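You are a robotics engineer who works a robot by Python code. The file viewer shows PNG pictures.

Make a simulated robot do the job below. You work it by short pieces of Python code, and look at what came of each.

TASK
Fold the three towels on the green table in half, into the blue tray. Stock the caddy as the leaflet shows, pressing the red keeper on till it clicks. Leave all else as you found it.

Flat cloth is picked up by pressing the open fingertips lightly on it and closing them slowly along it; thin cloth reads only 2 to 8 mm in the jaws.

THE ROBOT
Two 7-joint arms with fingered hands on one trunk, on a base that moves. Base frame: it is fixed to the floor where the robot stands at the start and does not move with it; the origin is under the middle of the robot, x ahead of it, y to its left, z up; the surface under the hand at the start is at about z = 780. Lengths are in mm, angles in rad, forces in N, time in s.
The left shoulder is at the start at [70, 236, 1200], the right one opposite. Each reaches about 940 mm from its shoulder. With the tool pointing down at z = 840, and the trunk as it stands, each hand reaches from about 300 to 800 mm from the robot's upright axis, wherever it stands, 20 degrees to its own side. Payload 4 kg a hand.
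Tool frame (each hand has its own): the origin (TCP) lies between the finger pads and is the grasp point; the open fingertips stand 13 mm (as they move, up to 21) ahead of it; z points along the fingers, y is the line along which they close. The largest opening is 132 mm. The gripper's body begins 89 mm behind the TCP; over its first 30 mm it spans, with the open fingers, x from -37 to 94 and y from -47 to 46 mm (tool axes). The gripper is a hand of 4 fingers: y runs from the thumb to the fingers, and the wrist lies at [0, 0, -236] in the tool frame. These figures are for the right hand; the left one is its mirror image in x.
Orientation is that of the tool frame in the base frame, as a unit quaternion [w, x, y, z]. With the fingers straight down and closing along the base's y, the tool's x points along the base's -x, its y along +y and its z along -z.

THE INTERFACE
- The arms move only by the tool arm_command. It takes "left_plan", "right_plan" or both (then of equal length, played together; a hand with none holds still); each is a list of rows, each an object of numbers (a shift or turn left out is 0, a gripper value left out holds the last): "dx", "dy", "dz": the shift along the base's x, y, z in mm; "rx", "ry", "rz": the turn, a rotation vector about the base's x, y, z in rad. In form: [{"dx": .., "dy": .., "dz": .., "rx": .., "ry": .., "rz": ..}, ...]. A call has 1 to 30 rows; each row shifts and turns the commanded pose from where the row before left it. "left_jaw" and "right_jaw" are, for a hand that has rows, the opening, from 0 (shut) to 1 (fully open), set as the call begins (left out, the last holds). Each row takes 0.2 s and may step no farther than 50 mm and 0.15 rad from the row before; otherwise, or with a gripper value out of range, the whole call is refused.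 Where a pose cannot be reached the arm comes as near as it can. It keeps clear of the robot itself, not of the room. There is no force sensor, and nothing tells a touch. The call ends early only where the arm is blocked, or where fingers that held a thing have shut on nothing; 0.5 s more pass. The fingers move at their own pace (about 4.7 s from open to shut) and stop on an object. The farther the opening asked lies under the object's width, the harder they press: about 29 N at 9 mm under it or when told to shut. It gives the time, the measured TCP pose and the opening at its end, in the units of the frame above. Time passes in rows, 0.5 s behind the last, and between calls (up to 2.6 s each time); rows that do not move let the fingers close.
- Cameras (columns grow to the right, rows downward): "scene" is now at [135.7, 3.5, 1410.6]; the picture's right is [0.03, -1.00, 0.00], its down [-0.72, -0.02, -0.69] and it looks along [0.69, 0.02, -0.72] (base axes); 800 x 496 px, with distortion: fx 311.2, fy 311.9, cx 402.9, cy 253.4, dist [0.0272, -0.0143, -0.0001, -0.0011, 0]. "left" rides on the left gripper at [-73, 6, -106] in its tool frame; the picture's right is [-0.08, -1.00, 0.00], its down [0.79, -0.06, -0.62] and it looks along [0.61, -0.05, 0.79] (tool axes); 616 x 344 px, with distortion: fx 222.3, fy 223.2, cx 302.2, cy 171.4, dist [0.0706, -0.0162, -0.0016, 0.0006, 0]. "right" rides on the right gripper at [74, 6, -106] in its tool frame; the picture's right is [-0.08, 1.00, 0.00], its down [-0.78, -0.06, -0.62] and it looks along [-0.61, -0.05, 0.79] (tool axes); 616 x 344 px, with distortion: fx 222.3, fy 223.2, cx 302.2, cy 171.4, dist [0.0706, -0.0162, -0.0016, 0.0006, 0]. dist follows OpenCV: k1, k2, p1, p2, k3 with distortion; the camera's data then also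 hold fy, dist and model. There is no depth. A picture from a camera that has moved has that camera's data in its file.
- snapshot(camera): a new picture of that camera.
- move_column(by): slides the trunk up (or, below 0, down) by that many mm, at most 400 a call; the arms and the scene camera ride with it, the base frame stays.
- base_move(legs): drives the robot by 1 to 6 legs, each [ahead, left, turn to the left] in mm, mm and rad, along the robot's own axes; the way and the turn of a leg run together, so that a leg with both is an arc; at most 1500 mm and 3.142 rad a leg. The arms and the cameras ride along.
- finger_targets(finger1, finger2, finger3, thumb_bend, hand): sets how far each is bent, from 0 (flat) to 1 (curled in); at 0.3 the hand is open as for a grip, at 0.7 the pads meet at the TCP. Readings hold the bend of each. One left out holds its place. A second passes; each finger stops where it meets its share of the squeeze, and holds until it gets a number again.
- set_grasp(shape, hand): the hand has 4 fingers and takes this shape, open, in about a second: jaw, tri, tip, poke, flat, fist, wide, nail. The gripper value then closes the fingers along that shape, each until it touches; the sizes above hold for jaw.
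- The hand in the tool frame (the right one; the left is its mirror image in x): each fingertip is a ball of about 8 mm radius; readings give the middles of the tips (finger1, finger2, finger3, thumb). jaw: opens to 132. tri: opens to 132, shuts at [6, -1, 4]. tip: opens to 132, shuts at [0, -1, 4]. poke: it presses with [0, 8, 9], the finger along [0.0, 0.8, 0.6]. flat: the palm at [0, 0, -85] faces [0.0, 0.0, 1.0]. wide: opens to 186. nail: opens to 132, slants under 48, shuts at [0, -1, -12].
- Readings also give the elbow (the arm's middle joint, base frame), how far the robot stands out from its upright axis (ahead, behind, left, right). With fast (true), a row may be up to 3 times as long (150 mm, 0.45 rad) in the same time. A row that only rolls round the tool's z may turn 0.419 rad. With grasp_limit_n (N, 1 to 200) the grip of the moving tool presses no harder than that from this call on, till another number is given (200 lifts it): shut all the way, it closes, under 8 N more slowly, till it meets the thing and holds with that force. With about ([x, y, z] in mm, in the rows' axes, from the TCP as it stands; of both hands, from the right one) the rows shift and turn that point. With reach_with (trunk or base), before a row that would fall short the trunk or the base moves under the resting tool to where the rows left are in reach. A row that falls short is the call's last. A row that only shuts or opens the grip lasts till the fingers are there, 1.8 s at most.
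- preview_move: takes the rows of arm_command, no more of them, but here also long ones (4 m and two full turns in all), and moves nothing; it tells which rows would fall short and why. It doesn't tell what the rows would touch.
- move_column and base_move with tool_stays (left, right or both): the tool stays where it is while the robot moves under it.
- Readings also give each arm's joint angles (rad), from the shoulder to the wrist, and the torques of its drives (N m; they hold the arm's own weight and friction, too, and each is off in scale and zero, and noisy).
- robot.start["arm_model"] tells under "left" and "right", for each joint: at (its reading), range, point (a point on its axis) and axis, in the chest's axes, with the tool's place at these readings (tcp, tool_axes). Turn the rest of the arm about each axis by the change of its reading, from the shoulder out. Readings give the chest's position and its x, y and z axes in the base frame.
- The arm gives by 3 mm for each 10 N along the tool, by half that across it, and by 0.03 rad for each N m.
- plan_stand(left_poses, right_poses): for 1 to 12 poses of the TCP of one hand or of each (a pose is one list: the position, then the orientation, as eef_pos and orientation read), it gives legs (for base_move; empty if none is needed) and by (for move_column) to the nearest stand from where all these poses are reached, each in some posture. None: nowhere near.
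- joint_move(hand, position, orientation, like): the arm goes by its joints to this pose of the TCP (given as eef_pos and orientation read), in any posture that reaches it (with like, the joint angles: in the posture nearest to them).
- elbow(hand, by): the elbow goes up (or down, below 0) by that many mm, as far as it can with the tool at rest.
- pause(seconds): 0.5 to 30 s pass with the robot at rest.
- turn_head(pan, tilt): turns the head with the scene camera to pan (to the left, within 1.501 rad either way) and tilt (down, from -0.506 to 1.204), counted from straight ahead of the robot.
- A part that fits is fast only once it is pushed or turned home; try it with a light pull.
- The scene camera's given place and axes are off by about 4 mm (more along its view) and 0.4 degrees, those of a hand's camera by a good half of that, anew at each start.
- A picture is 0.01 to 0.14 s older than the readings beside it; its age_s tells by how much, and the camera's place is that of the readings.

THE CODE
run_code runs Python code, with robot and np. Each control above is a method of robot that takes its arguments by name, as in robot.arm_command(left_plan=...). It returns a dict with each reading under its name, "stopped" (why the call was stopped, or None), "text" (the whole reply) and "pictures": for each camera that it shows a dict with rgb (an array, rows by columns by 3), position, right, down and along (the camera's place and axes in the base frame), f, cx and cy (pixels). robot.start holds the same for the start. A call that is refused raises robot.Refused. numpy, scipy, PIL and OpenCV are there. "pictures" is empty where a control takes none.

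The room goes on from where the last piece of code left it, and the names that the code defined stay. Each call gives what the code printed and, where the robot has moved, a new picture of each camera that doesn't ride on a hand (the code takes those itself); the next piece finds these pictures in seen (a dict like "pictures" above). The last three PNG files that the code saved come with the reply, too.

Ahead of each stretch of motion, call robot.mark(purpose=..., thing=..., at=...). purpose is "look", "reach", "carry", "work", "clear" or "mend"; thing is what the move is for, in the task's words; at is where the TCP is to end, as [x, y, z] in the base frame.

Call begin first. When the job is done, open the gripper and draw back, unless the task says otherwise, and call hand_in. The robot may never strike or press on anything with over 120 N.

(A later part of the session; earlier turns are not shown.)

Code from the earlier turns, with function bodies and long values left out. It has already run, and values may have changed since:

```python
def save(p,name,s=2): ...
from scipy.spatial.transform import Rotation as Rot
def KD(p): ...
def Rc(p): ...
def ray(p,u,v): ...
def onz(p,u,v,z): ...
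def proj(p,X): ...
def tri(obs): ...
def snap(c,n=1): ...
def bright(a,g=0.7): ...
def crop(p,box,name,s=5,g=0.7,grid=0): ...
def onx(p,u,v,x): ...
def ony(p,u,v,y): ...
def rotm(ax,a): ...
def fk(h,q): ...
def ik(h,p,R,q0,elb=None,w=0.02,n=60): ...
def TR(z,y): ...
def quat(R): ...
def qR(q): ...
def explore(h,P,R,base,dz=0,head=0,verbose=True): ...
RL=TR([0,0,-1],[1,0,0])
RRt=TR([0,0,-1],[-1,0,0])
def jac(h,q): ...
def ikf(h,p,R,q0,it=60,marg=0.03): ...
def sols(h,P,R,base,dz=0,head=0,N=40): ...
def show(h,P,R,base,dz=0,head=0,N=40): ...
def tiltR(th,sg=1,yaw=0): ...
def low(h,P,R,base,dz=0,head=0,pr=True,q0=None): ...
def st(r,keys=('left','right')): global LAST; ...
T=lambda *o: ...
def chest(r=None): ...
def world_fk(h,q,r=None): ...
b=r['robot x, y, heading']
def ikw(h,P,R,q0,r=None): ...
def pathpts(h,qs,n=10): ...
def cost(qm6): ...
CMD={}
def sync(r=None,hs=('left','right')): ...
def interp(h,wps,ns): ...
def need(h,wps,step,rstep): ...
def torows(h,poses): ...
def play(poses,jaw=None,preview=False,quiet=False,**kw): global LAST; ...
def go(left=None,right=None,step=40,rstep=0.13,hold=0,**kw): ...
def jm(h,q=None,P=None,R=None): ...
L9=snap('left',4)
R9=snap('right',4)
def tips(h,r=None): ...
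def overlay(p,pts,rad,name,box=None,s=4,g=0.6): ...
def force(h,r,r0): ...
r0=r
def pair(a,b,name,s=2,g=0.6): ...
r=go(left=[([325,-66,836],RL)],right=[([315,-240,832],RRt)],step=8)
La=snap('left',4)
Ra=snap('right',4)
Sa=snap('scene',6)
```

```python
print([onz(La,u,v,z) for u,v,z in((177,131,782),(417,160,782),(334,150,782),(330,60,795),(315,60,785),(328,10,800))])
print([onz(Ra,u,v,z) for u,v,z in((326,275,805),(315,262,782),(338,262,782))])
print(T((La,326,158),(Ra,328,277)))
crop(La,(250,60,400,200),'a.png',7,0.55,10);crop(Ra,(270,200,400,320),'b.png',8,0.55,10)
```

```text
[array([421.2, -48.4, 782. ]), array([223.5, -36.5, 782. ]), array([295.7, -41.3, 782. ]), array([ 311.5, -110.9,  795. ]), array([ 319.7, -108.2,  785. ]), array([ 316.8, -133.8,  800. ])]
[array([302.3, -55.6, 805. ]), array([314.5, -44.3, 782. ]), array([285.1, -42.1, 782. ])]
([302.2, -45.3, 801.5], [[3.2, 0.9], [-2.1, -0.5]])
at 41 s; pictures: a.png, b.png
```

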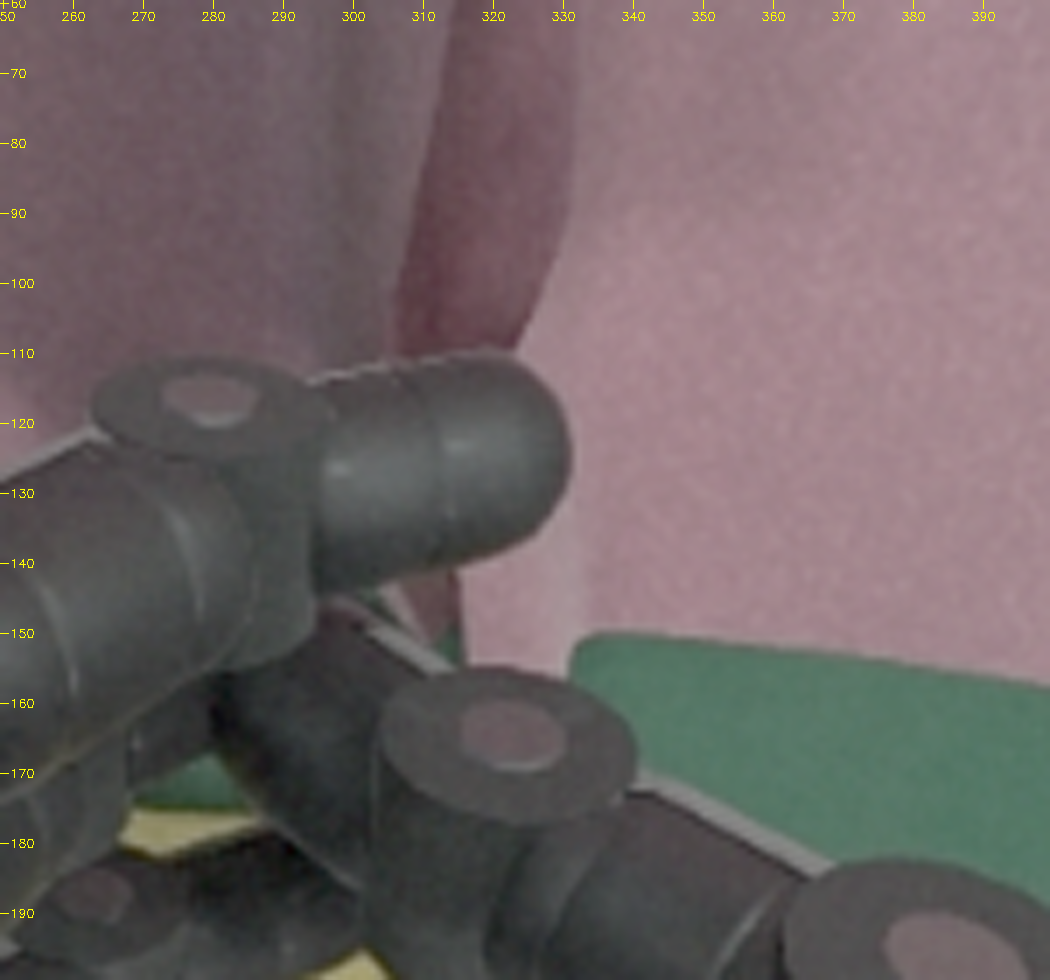

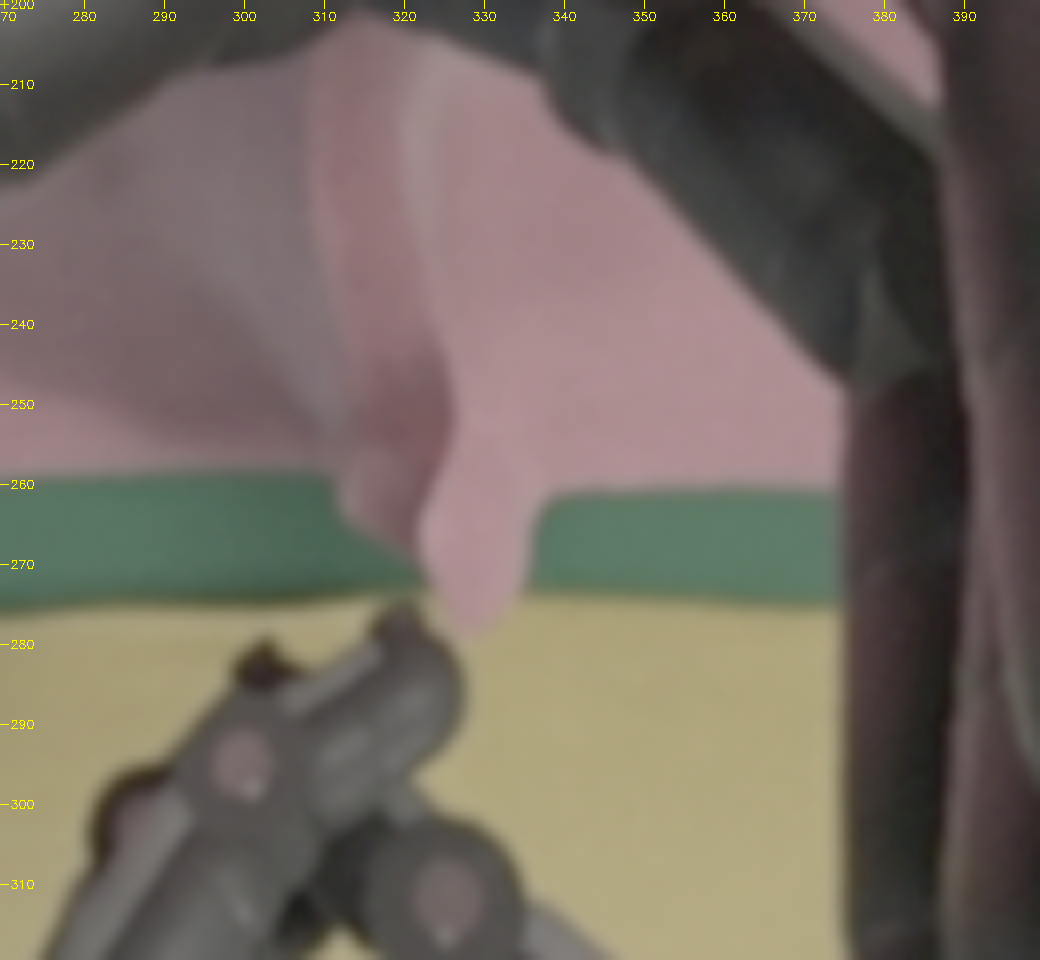

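```python
robot.mark(purpose='mend',thing='pink towel',at=[321,-76,792])
sync()
r=go(left=[([321,-76,830],RL),([321,-76,792],RL)],right=[([313,-240,826],RRt),([313,-240,803],RRt)],step=[1.3,8],jaw={'left':0.38})
print(force('left',r,r0))
La=snap('left',2)
r=go(left=[(None,None)],hold=10,jaw=0,grasp_limit_n=12)
for h in('left','right'):print(h,r[h+'_opening'],r[h+'_fingertips'])
Lb=snap('left',4);Ra=snap('right',4);pair(La,Lb,'a.png');crop(Ra,(200,60,440,344),'b.png',4,0.55)
```

```text
stopped None t 44.9 base [-148.2, -85.6, -0.005] chest [-146.8, -85.2, 1399.3] out [540.0, 290.0, 300.0, 440.0]
  left [321.6, -76.0, 795.6] [0.002, 0.707, 0.708, 0.004] open 49.9 elb [6.0, 100.9, 1064.9] 
     q [0.171, -0.098, -0.536, 1.375, 0.147, -1.56, 0.401] tq [7.02, -4.36, -3.14, 5.64, -0.04, 0.37, 0.05]
  right [312.7, -239.3, 803.6] [-0.001, -0.706, 0.708, 0.0] open 1.6 elb [229.1, -442.1, 1295.9] 
     q [1.3, 0.431, -2.124, 1.524, -0.894, -0.216, -0.485] tq [22.59, -1.29, 5.68, -0.94, -0.11, -0.05, 0.15]
   err left [0.6 0.  3.6] [0.003, -0.008, 0.001]
   err right [-0.3  0.7  0.6] [-0.001, 0.001, -0.003]
[-0.5 -0.   6.4]
stopped None t 49.4 base [-148.2, -85.6, -0.005] chest [-146.6, -85.2, 1399.3] out [540.0, 290.0, 300.0, 440.0]
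  left [322.0, -76.5, 795.3] [0.002, 0.707, 0.707, 0.002] open 8.6 elb [6.0, 100.1, 1065.0] 
     q [0.171, -0.099, -0.532, 1.372, 0.145, -1.56, 0.4] tq [6.35, -4.4, -3.5, 5.41, -0.05, 0.05, 0.1]
   err left [ 1.  -0.5  3.3] [0.0, -0.006, 0.0]
left 8.6 [[-23.2, 13.7, 3.5], [0.2, 12.1, 4.6], [22.8, 13.9, 3.5], [-0.1, -5.1, 1.3]]
right 1.6 [[23.0, 4.1, -0.3], [0.3, 25.1, 5.2], [-23.3, 8.0, 1.4], [0.4, 12.1, -3.7]]
at 49 s; pictures: scene, a.png, b.png
```

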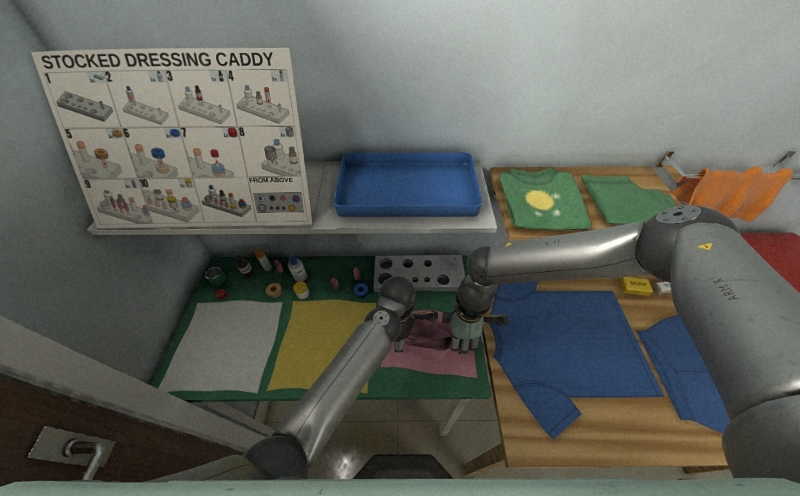

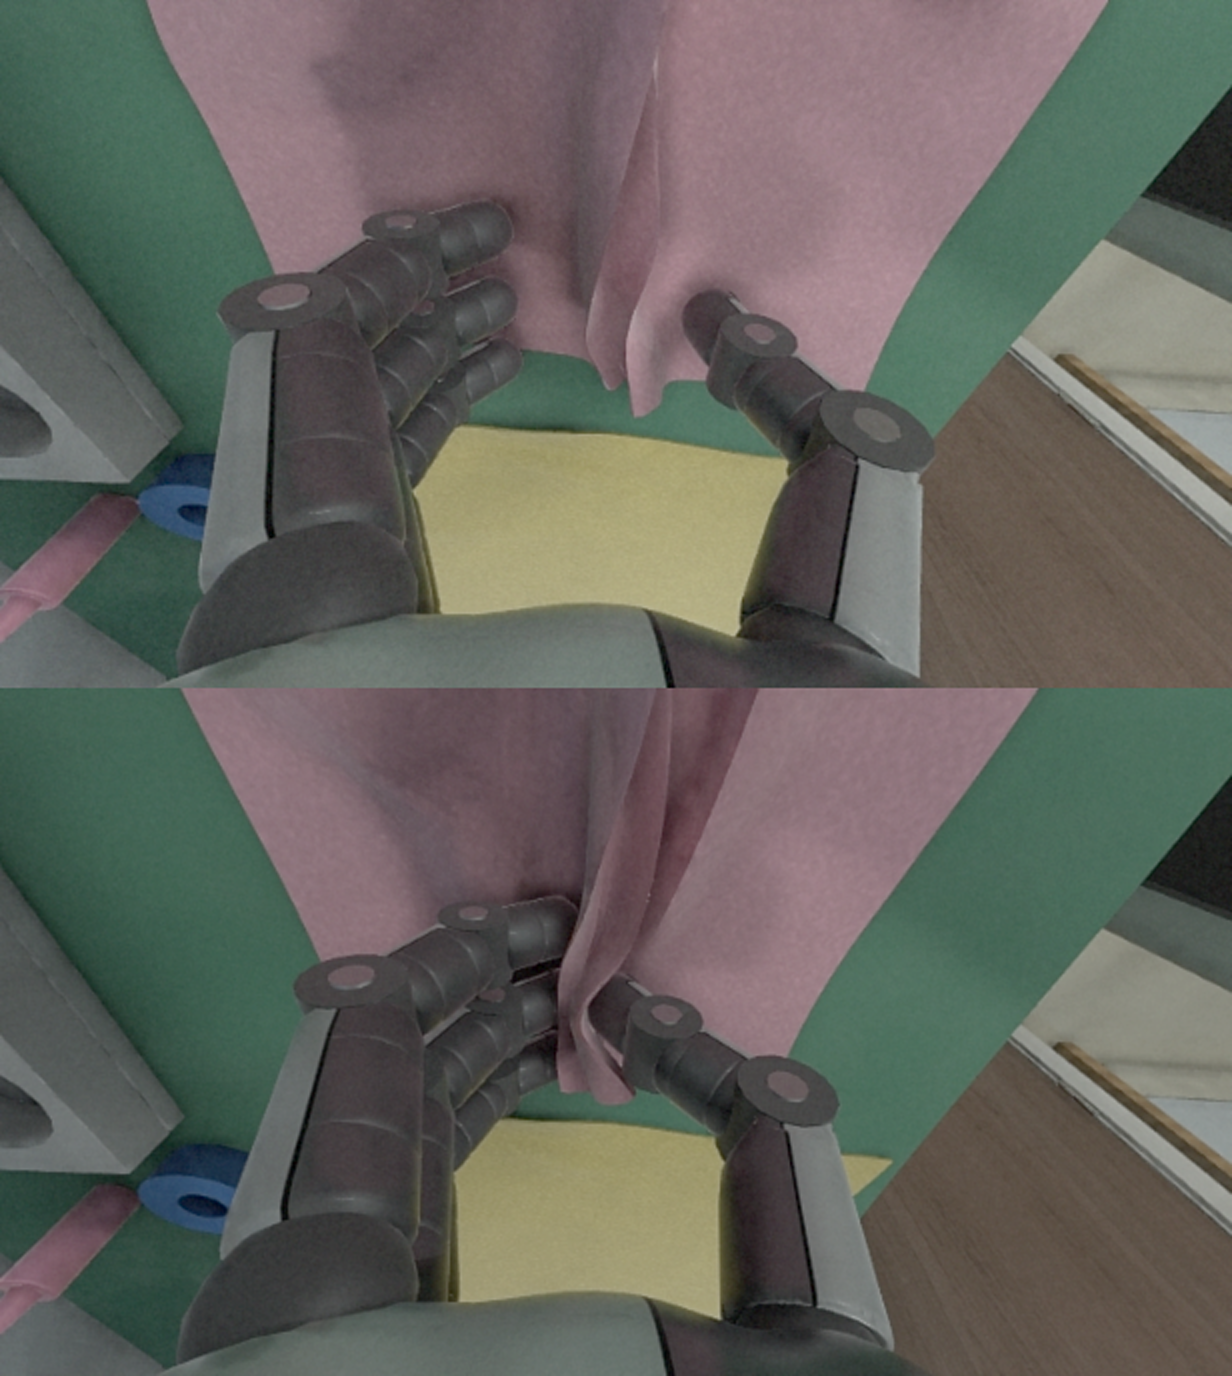

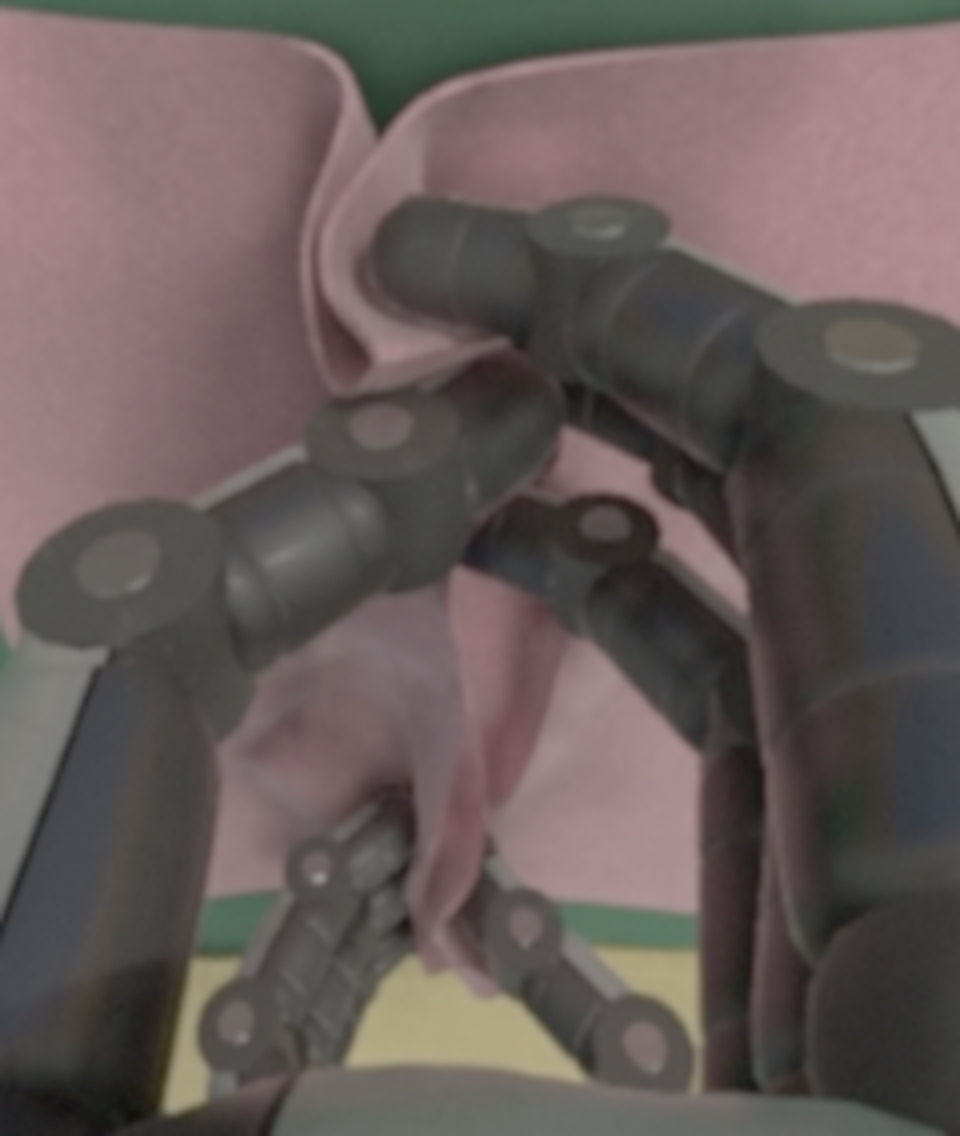

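```python
robot.mark(purpose='mend',thing='pink towel',at=[314,-240,788])
r=go(right=[([314,-240,800],RRt),([314,-240,788],RRt)],step=[0.8,4],jaw=0.26)
print(force('right',r,r0))
Ra=snap('right',2)
r=go(right=[(None,None)],hold=7,jaw=0,grasp_limit_n=12)
for h in('left','right'):print(h,r[h+'_opening'],r[h+'_fingertips'])
Rb=snap('right',4);pair(Ra,Rb,'a.png')
```

```text
stopped None t 51.8 base [-148.2, -85.6, -0.005] chest [-147.7, -84.9, 1399.5] out [540.0, 290.0, 300.0, 440.0]
  right [313.2, -238.3, 791.5] [-0.001, -0.706, 0.708, 0.001] open 35.1 elb [227.9, -435.9, 1288.0] 
     q [1.274, 0.414, -2.128, 1.477, -0.876, -0.209, -0.504] tq [18.67, -1.27, 4.65, -0.9, 0.06, -0.19, 0.12]
   err right [-0.8  1.7  3.5] [0.0, 0.003, -0.003]
[-0.5 -0.8 10.2]
clock: 54.7
left_eef_pos: [322.4, -77.1, 796.9]
left_orientation: [0.004, 0.707, 0.707, 0.003]
left_opening: 4.3
left_shape: jaw
left_bend: [0.68, 0.67, 0.69, 0.72]
left_fingertips: [[-23.2, 12.1, 3.2], [-0.5, 12.2, 6.7], [22.4, 11.7, 3.4], [-0.4, -4.8, 2.1]]
left_joint angles: [0.173, -0.099, -0.534, 1.374, 0.147, -1.564, 0.401]
left_joint torques: [8.67, -5.38, -3.16, 7.23, -0.06, 0.17, 0.06]
left_elbow: [6.0, 100.1, 1065.0]
right_eef_pos: [311.8, -238.6, 792.2]
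right_orientation: [0.004, 0.708, -0.706, -0.004]
right_opening: 6.6
right_shape: jaw
right_bend: [0.6, 0.68, 0.72, 0.68]
right_fingertips: [[22.8, 24.3, 4.8], [-0.6, 10.7, 6.1], [-23.1, 2.7, 5.6], [-0.4, -12.6, 4.1]]
right_joint angles: [1.278, 0.415, -2.128, 1.482, -0.883, -0.202, -0.506]
right_joint torques: [23.02, 0.01, 5.76, -0.94, 0.55, -0.68, 0.18]
right_elbow: [228.2, -437.0, 1289.0]
right joints allow a turn about the tool's z of: [4.014, -2.618]
trunk travel left (down, up): [-879.0, 61.0]
robot x, y, heading: [-148.1, -85.6, -0.005]
stands out: [540.0, 290.0, 300.0, 440.0]
chest position: [-146.6, -85.1, 1399.1]
chest axes: [[1.0, -0.0039, -0.0023], [0.0039, 1.0, 0.0005], [0.0023, -0.0005, 1.0]]
head pan, tilt: [0.0, 0.901]
stopped in row 3 (right hand): the held thing left the tool; the commanded pose is now the measured one
stopped stopped in row 3 (right hand): the held thing left the tool; the commanded pose is now the measured one t 54.7 base [-148.1, -85.6, -0.005] chest [-146.6, -85.1, 1399.1] out [540.0, 290.0, 300.0, 440.0]
  right [311.8, -238.6, 792.2] [0.004, 0.708, -0.706, -0.004] open 6.6 elb [228.2, -437.0, 1289.0] 
     q [1.278, 0.415, -2.128, 1.482, -0.883, -0.202, -0.506] tq [23.02, 0.01, 5.76, -0.94, 0.55, -0.68, 0.18]
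Traceback (most recent call last):
  File "code35", line 6, in <module>
    r=go(right=[(None,None)],hold=7,jaw=0,grasp_limit_n=12)
  File "code21", line 53, in go
    return play(poses,**kw)
  File "code21", line 41, in play
    print(r['text']);st(r,tuple(poses));sync(r,tuple(poses));raise RuntimeError('stopped')
                                                             ^^^^^^^^^^^^^^^^^^^^^^^^^^^^^
RuntimeError: stopped
at 55 s; pictures: scene
```

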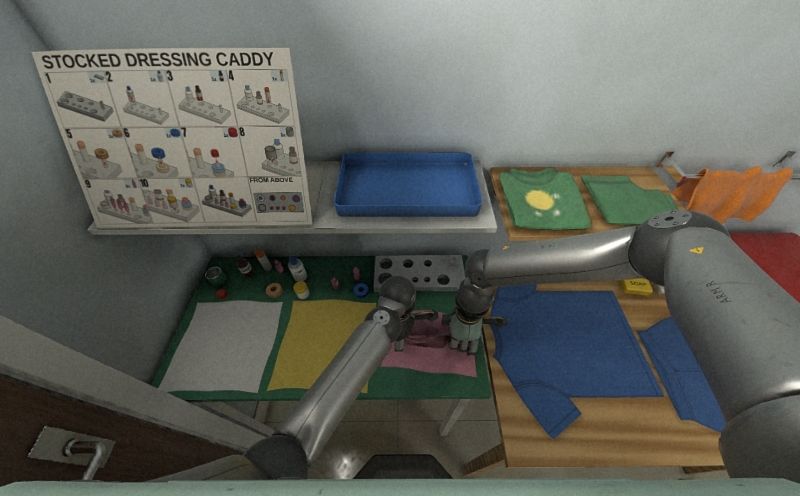

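```python
Rb=snap('right',4);Lb=snap('left',4);pair(Ra,Rb,'a.png');crop(Lb,(100,0,500,260),'b.png',3,0.55)
```

```text
at 56 s; pictures: a.png, b.png
```

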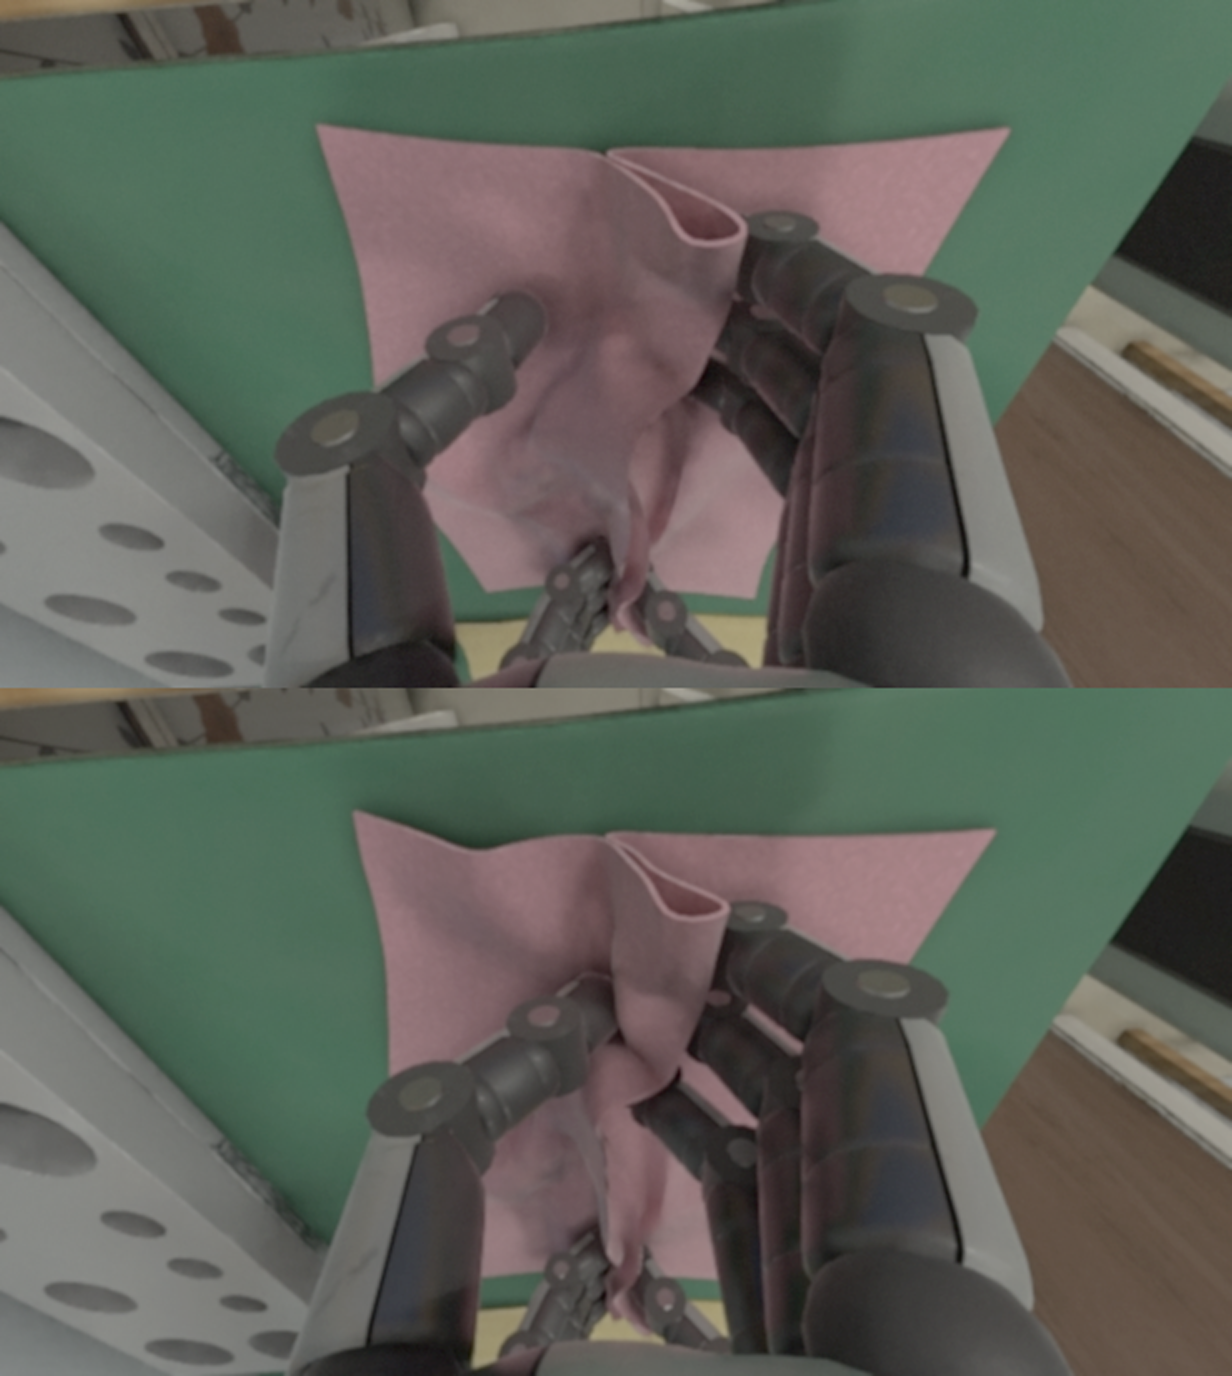

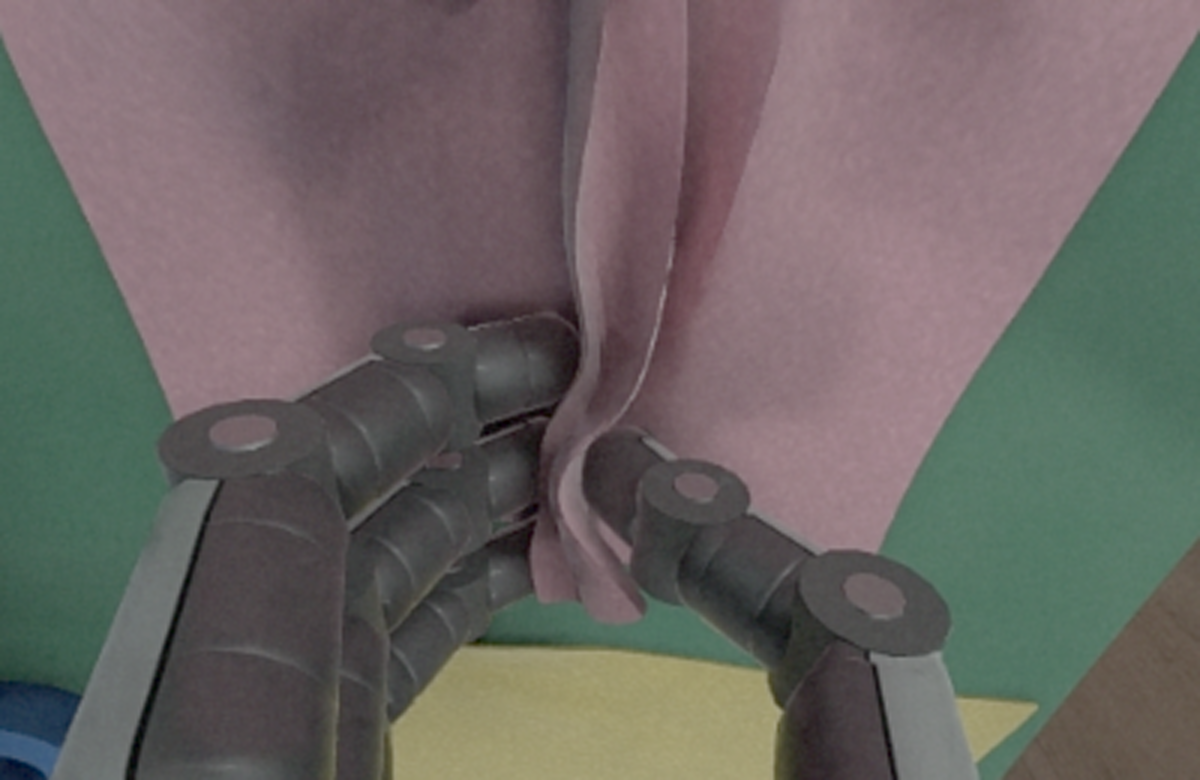

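```python
robot.mark(purpose='carry',thing='pink towel',at=[322,-50,930])
sync()
r=go(left=[([322,-75,840],RL),([322,-50,930],tiltR(0.15,1))],right=[([313,-240,836],RRt),([313,-219,926],tiltR(0.15,-1))],step=[10,20])
for h in('left','right'):print(h,r[h+'_opening'],r[h+'_fingertips'])
La=snap('left',2);Ra=snap('right',2);pair(La,Ra,'a.png');Sa=snap('scene',6);crop(Sa,(350,250,500,400),'c.png',7,0.6)
def both(x,z,th,yl=-10,yr=-180,dxl=4,dzl=2):
    return ([x+dxl,yl,z+dzl],tiltR(th,1)),([x-dxl,yr,z-dzl],tiltR(th,-1))
def goboth(W,**kw): return go(left=[w[0] for w in W],right=[w[1] for w in W],**kw)
W=[both(355,1130,0.75),both(385,1275,1.1),both(580,1280,1.0),both(580,1235,0.95),both(485,1175,0.8)]
goboth(W,preview=True)
for w in W:
    low('left',*w[0],b[:2],200);low('left',*w[0],b[:2],260)
```

```text
stopped None t 58.9 base [-148.2, -85.6, -0.005] chest [-145.7, -85.2, 1399.6] out [520.0, 290.0, 310.0, 460.0]
  left [321.4, -48.3, 928.5] [0.052, 0.705, 0.705, 0.05] open 2.0 elb [-0.0, 148.1, 1059.9] 
     q [0.157, 0.044, -0.607, 1.845, 0.161, -1.829, 0.457] tq [8.45, -3.15, -1.67, 7.02, 0.03, 0.1, 0.08]
  right [313.4, -219.0, 924.7] [-0.054, 0.705, -0.705, 0.054] open 0.0 elb [231.9, -469.0, 1365.1] 
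     q [1.506, 0.518, -2.044, 1.915, -1.073, -0.37, -0.225] tq [21.81, -0.65, 6.11, -0.52, -0.32, -0.41, 0.19]
   err left [-0.6  1.7 -1.5] [-0.003, 0.006, -0.0]
   err right [ 0.4  0.  -1.3] [0.0, -0.003, 0.0]
left 2.0 [[-23.3, 11.0, 3.2], [-0.1, 13.0, 7.6], [23.7, 9.5, 2.6], [0.2, -4.2, 1.5]]
right 0.0 [[22.9, 16.1, 3.4], [0.0, 13.7, 6.5], [-23.5, -4.5, 1.3], [0.5, -3.4, 1.4]]
every row is in reach
left fingertips at the last pose, as now bent (base frame): [[499.0, -31.0, 1182.0], [503.0, -8.0, 1180.0], [498.0, 15.0, 1180.0], [488.0, -8.0, 1172.0]]
right fingertips at the last pose, as now bent (base frame): [[472.0, -203.0, 1158.0], [476.0, -180.0, 1157.0], [486.0, -157.0, 1174.0], [485.0, -180.0, 1172.0]]
   left err 0 mg 0.18(j4) [0.39, 0.38, -0.78, 2.34, 0.0, -1.82, 0.85] elb [  67.  258. 1103.] J5 [ 174.   47. 1257.]
   left err 0 mg 0.25(j4) [0.42, 0.53, -0.97, 2.27, 0.07, -1.66, 0.99] elb [  65.  301. 1182.] J5 [ 171.   55. 1271.]
   left err 0 mg 0.08(j4) [0.75, 0.48, -0.91, 2.43, 0.0, -1.85, 0.99] elb [ 154.  286. 1181.] J5 [ 179.   53. 1338.]
   left err 0 mg 0.11(j4) [0.89, 0.65, -1.23, 2.41, 0.04, -1.73, 1.26] elb [ 156.  335. 1284.] J5 [ 179.   64. 1357.]
   left err 0 mg 0.47(j6) [0.79, 0.13, -0.53, 1.79, 0.0, -1.54, 0.55] elb [ 185.  176. 1176.] J5 [ 347.   31. 1355.]
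   left err 0 mg 0.58(j6) [0.72, 0.21, -0.62, 1.78, -0.0, -1.43, 0.65] elb [ 166.  202. 1219.] J5 [ 342.   37. 1364.]
   left err 0 mg 0.50(j6) [0.73, 0.13, -0.54, 1.76, 0.0, -1.51, 0.56] elb [ 172.  179. 1161.] J5 [ 349.   31. 1323.]
   left err 0 mg 0.61(j2) [0.67, 0.21, -0.63, 1.73, -0.0, -1.39, 0.66] elb [ 154.  202. 1207.] J5 [ 345.   37. 1333.]
   left err 0 mg 0.31(j6) [0.54, 0.17, -0.57, 2.0, 0.0, -1.69, 0.59] elb [ 121.  190. 1118.] J5 [ 281.   33. 1288.]
   left err 0 mg 0.45(j6) [0.48, 0.25, -0.65, 1.96, -0.0, -1.55, 0.69] elb [ 100.  217. 1169.] J5 [ 276.   40. 1299.]
at 60 s; pictures: scene, a.png, c.png
```

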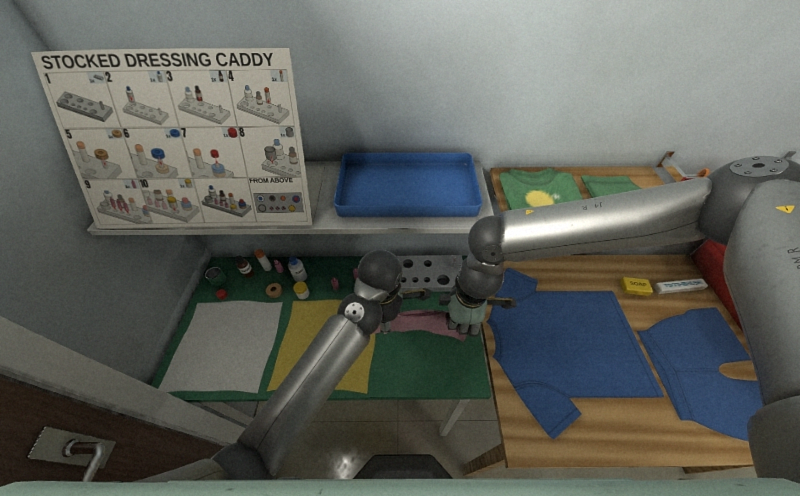

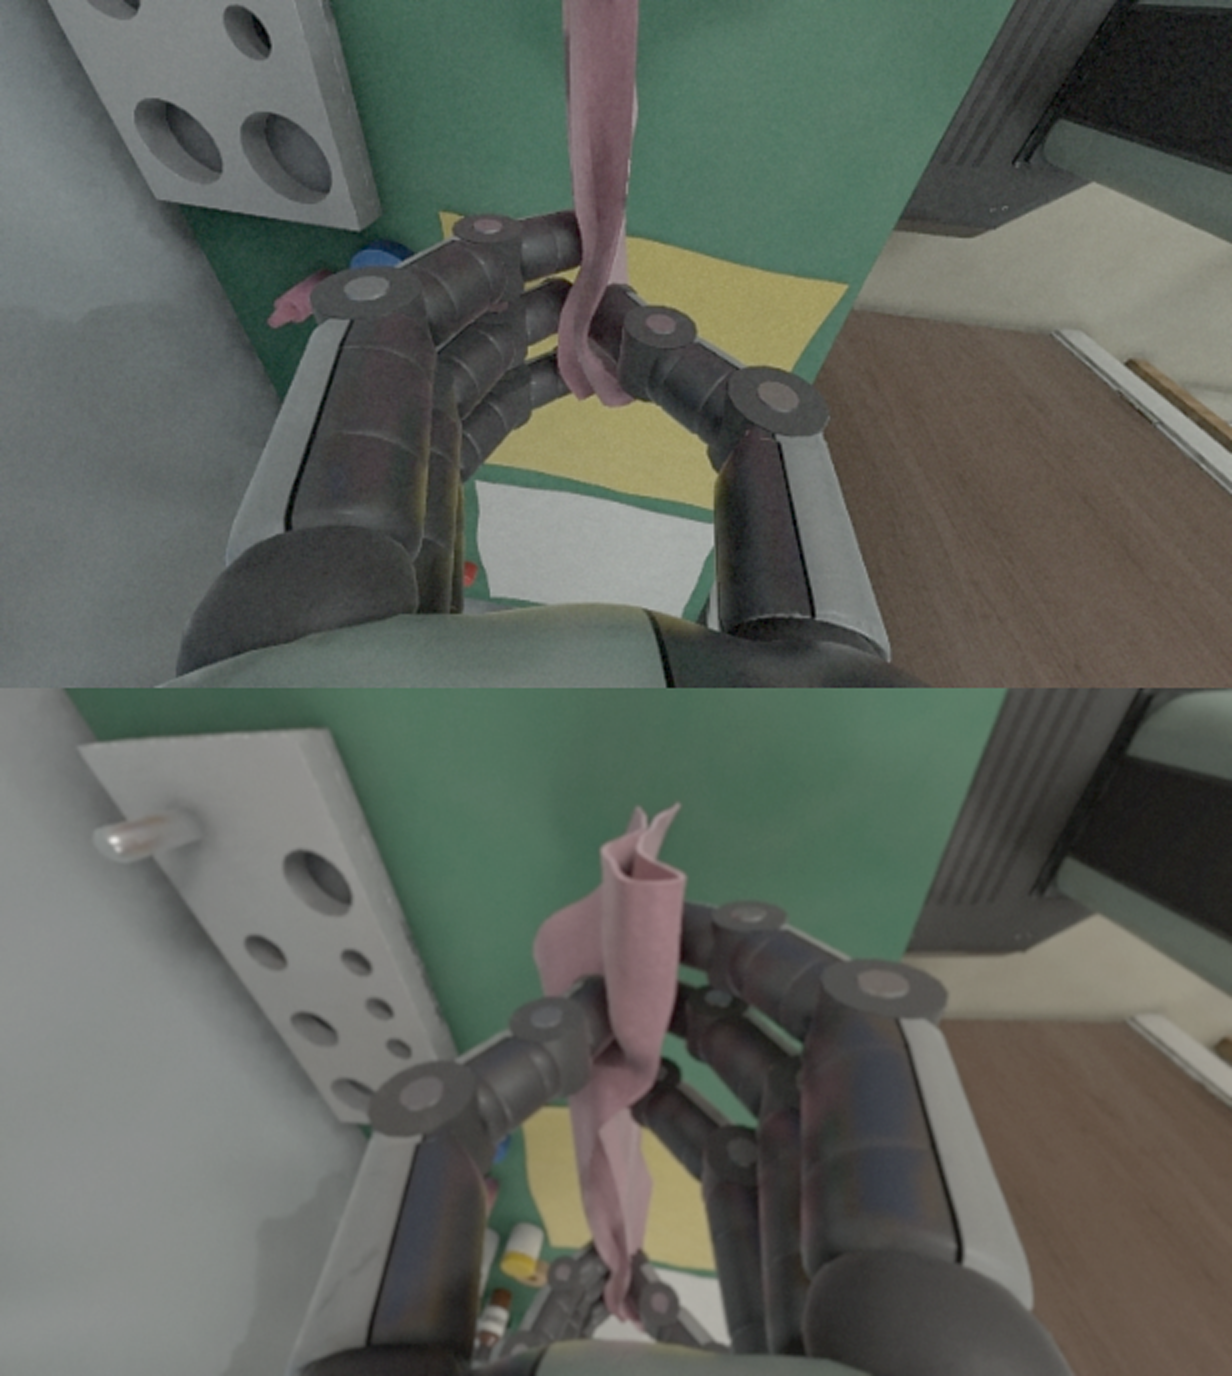

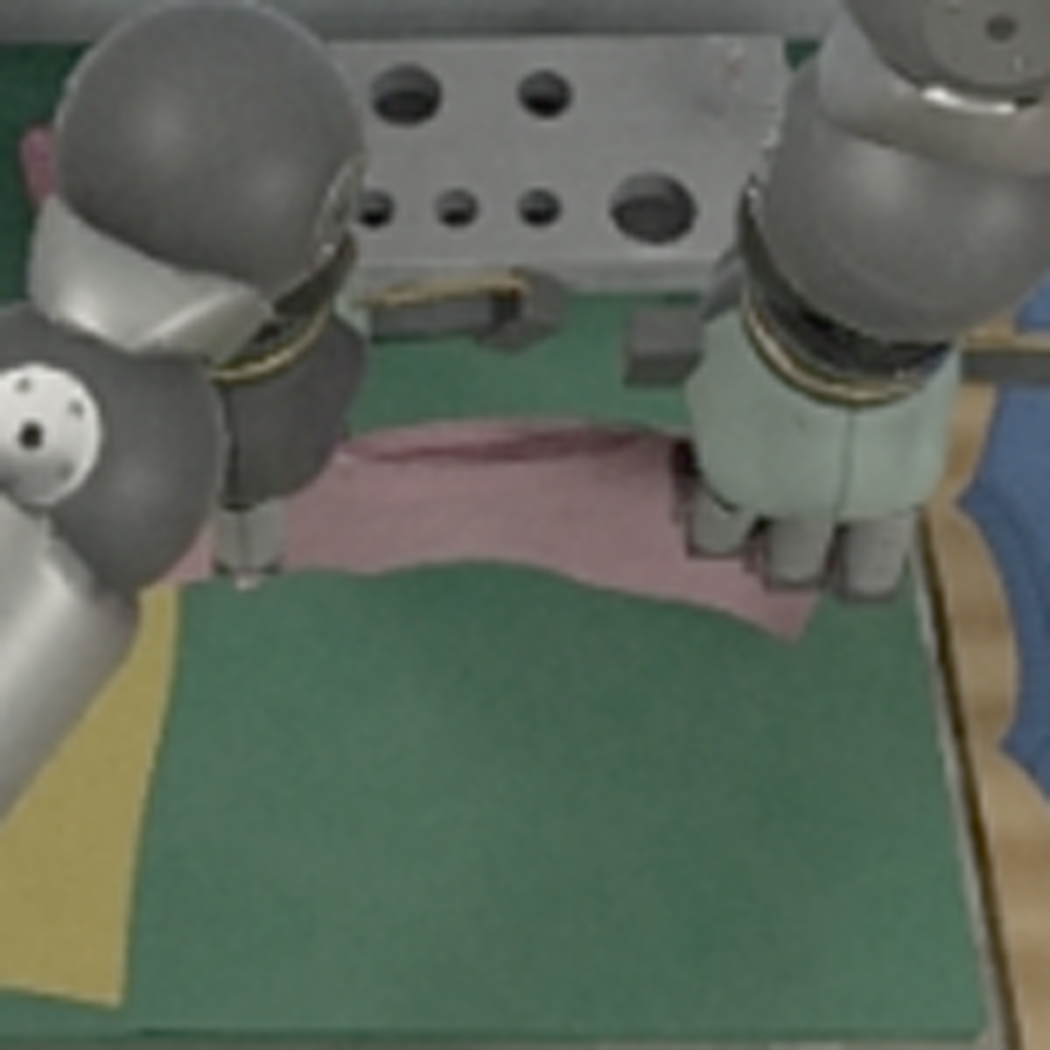

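```python
def smooth(h,ps,k=2):
    a=[CMD[h]]+list(ps)
    for _ in range(k):
        n=[a[0]]
        for i in range(1,len(a)-1):
            P=(a[i-1][0]+2*a[i][0]+a[i+1][0])/4
            rv=(Rot.from_matrix(a[i-1][1]@a[i][1].T).as_rotvec()+Rot.from_matrix(a[i+1][1]@a[i][1].T).as_rotvec())/4
            n.append((P,Rot.from_rotvec(rv).as_matrix()@a[i][1]))
        a=n+[a[-1]]
    return a[1:]
def go(left=None,right=None,step=40,rstep=0.13,hold=0,sm=0,**kw):
    W={h:w for h,w in(('left',left),('right',right)) if w is not None}
    ns=np.max([need(h,w,step,rstep) for h,w in W.items()],0)
    poses={h:interp(h,w,ns) for h,w in W.items()}
    for h in poses:
        if sm: poses[h]=smooth(h,poses[h],sm)
        poses[h]+= [poses[h][-1]]*hold
    return play(poses,**kw)
robot.mark(purpose='carry',thing='pink towel',at=[582,-10,1272])
r=goboth([both(355,1130,0.75),both(385,1280,1.05),both(540,1285,1.0),both(578,1270,0.95)],step=[30,30,25,15],sm=2)
La=snap('left',2);Ra=snap('right',2);pair(La,Ra,'a.png');Sa=snap('scene',6);crop(Sa,(300,90,530,260),'c.png',6,0.6)
```

```text
stopped None t 64.5 base [-148.2, -85.6, -0.005] chest [-143.3, -84.8, 1399.7] out [760.0, 290.0, 320.0, 410.0]
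  left [583.5, -8.3, 1269.8] [0.32, 0.631, 0.63, 0.321] open 1.6 elb [183.9, 168.9, 1171.9] 
     q [0.778, 0.098, -0.504, 1.785, -0.007, -1.593, 0.52] tq [17.46, 0.26, 1.03, 5.47, 0.52, 0.48, 0.17]
  right [575.9, -179.8, 1266.3] [0.322, -0.627, 0.63, -0.326] open 0.0 elb [208.9, -416.0, 1567.9] 
     q [2.147, 0.353, -2.129, 1.772, -0.949, -0.482, -0.204] tq [25.4, 0.63, 5.87, -4.35, -0.29, -1.0, 0.2]
   err left [ 1.5  1.7 -2.2] [0.002, 0.009, -0.001]
   err right [ 1.9  0.2 -1.7] [-0.003, -0.002, -0.006]
at 66 s; pictures: scene, a.png, c.png
```

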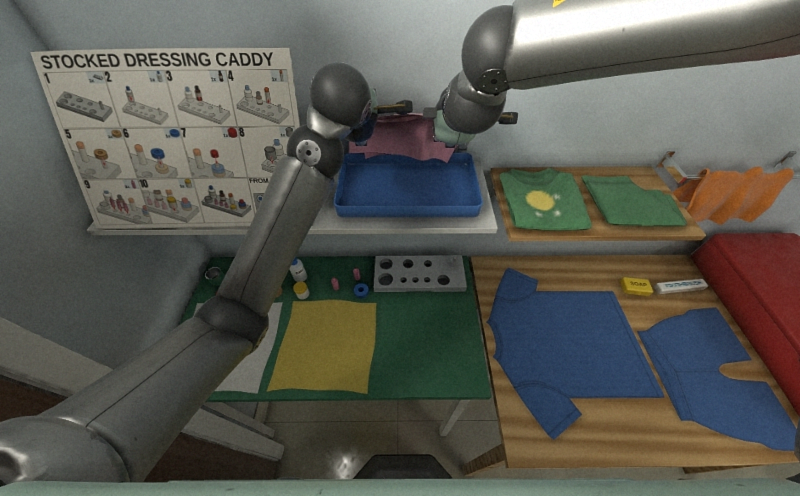

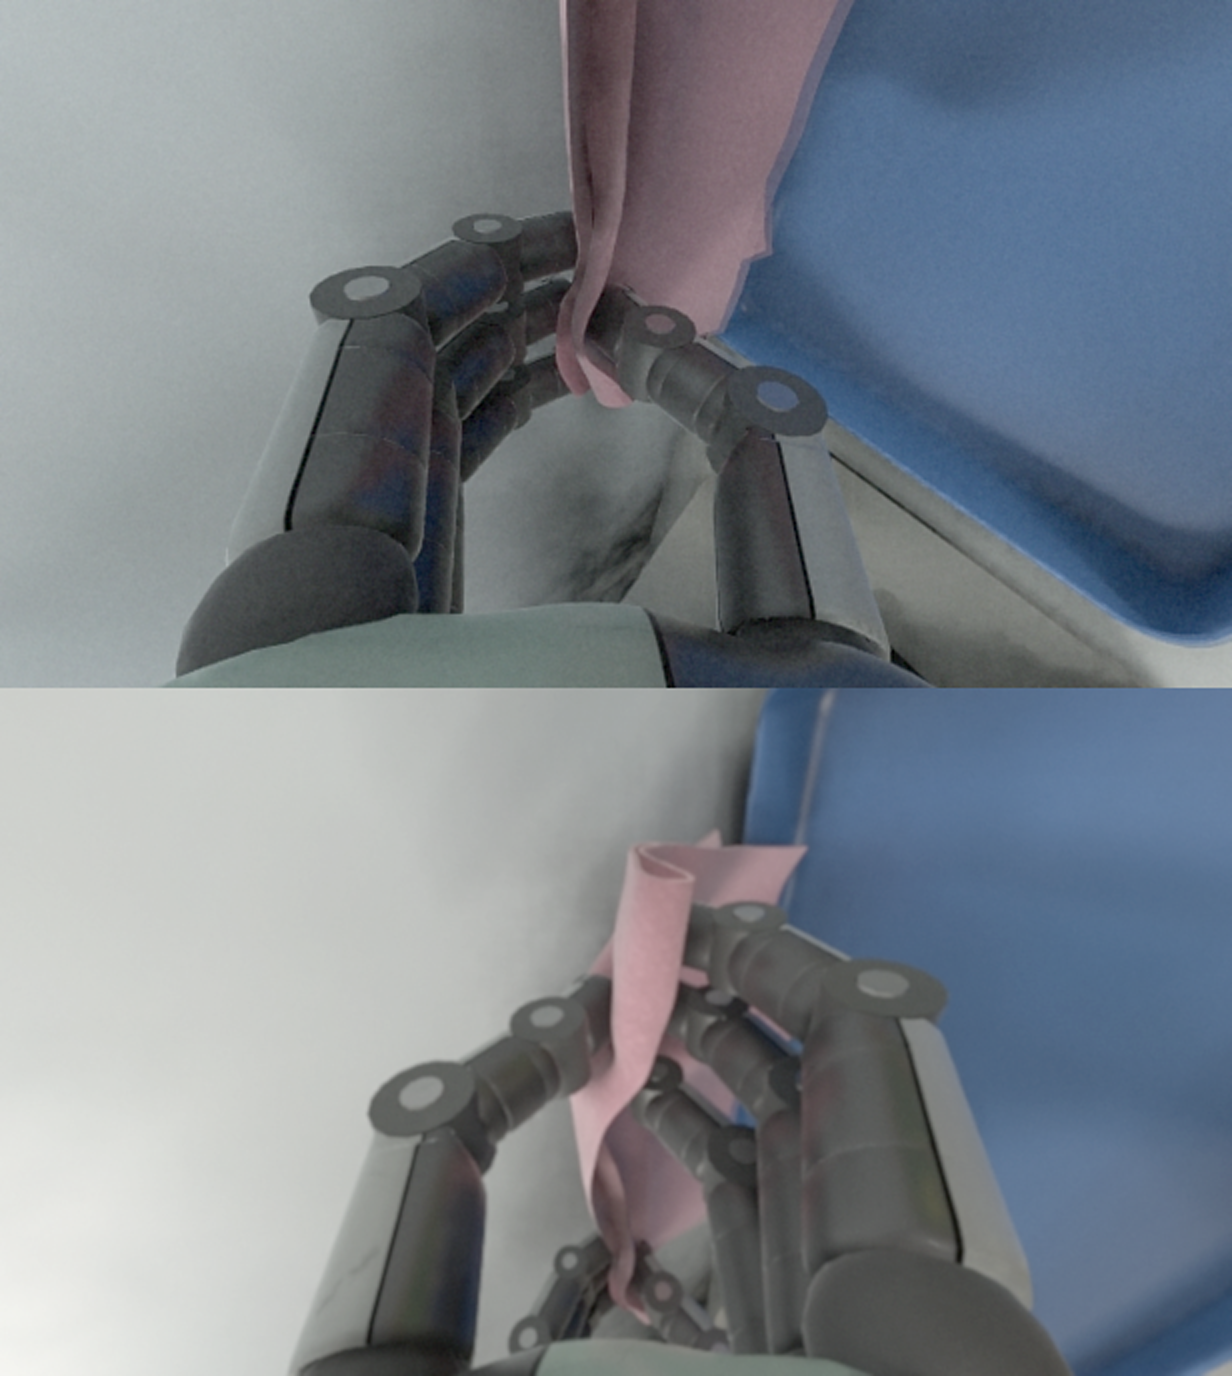

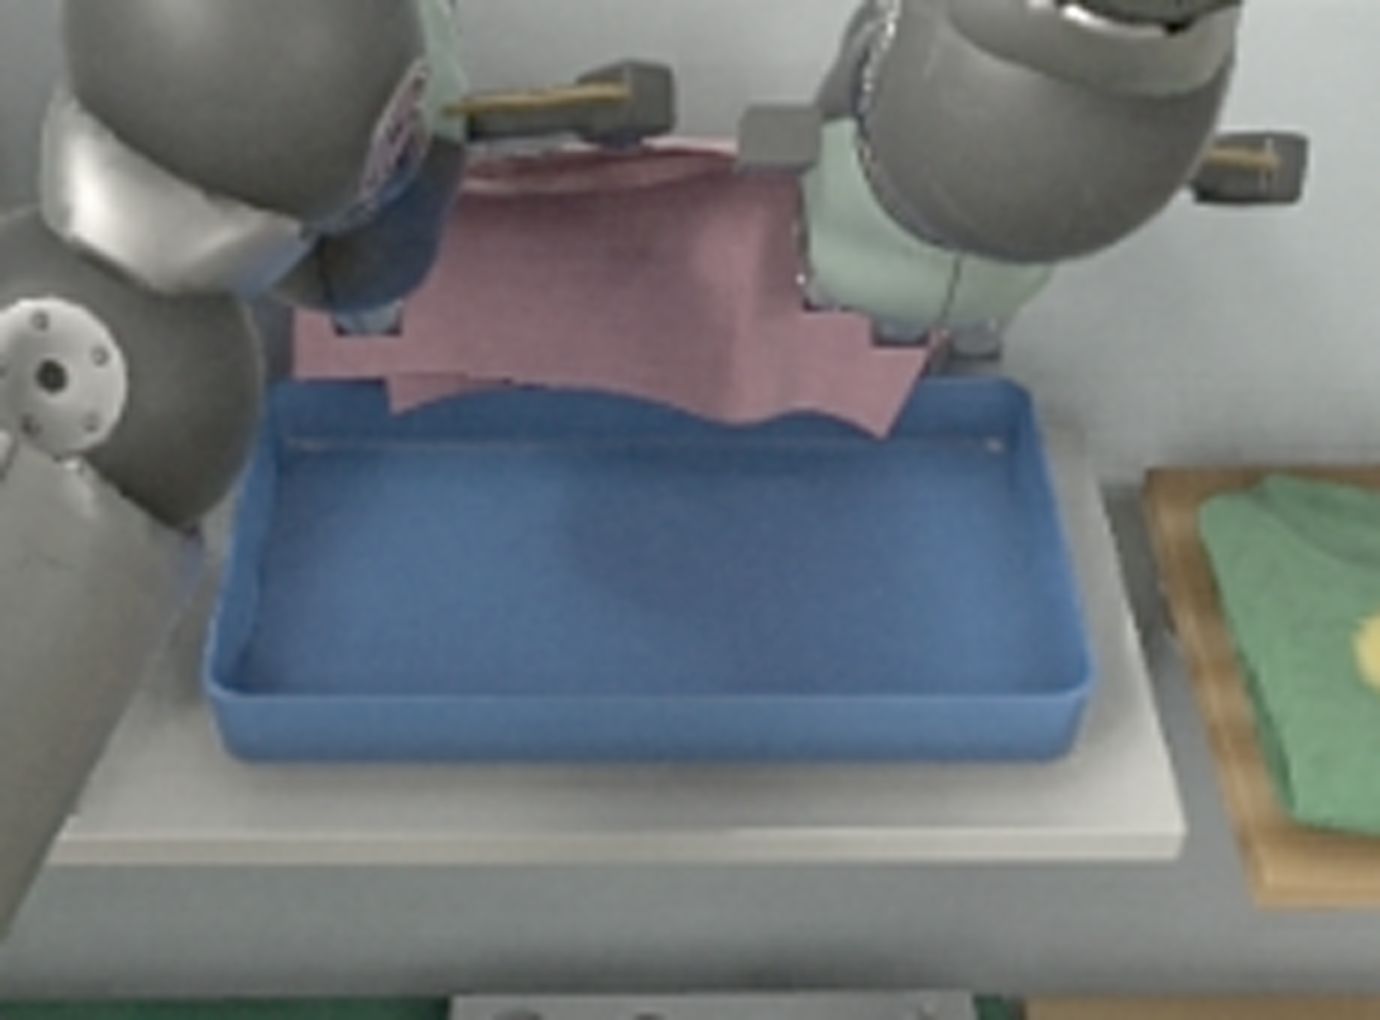

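```python
def toolcam(h,p):
    q=dict(p)
    if h=='right': q.update(position=np.array([74,6,-106.]),right=np.array([-0.08,1,0.]),down=np.array([-0.78,-0.06,-0.62]),along=np.array([-0.61,-0.05,0.79]))
    else: q.update(position=np.array([-73,6,-106.]),right=np.array([-0.08,-1,0.]),down=np.array([0.79,-0.06,-0.62]),along=np.array([0.61,-0.05,0.79]))
    return q
tr=toolcam('right',R9);tl=toolcam('left',L9)
print('open59 f',onx(tr,415,110,32),onx(tr,479,152,33),'th',onx(tr,211,169,10),onx(tr,149,220,11))
print('open132 f',onx(tl,137,110,-32),onx(tl,117,152,-33),'th',onx(tl,438,170,-10),onx(tl,441,213,-11))
print('shut f',onx(tl,243,113,-32),onx(tl,183,144,-33),'th',onx(tl,330,162,-10),onx(tl,389,198,-11))
```

```text
open59 f [ 32.   50.1 -14.7] [ 33.   54.7 -49.1] th [ 10.  -45.2 -16.5] [ 11.  -57.9 -48.6]
open132 f [-32.   67.2 -20.6] [-33.   55.8 -50.7] th [-10.  -67.  -16.4] [-11.  -52.8 -46.5]
shut f [-32.   28.  -14.6] [-33.   40.7 -44. ] th [-10.  -13.2 -15.3] [-11.  -34.9 -39.9]
at 66 s; pictures: none, as the robot has not moved
```

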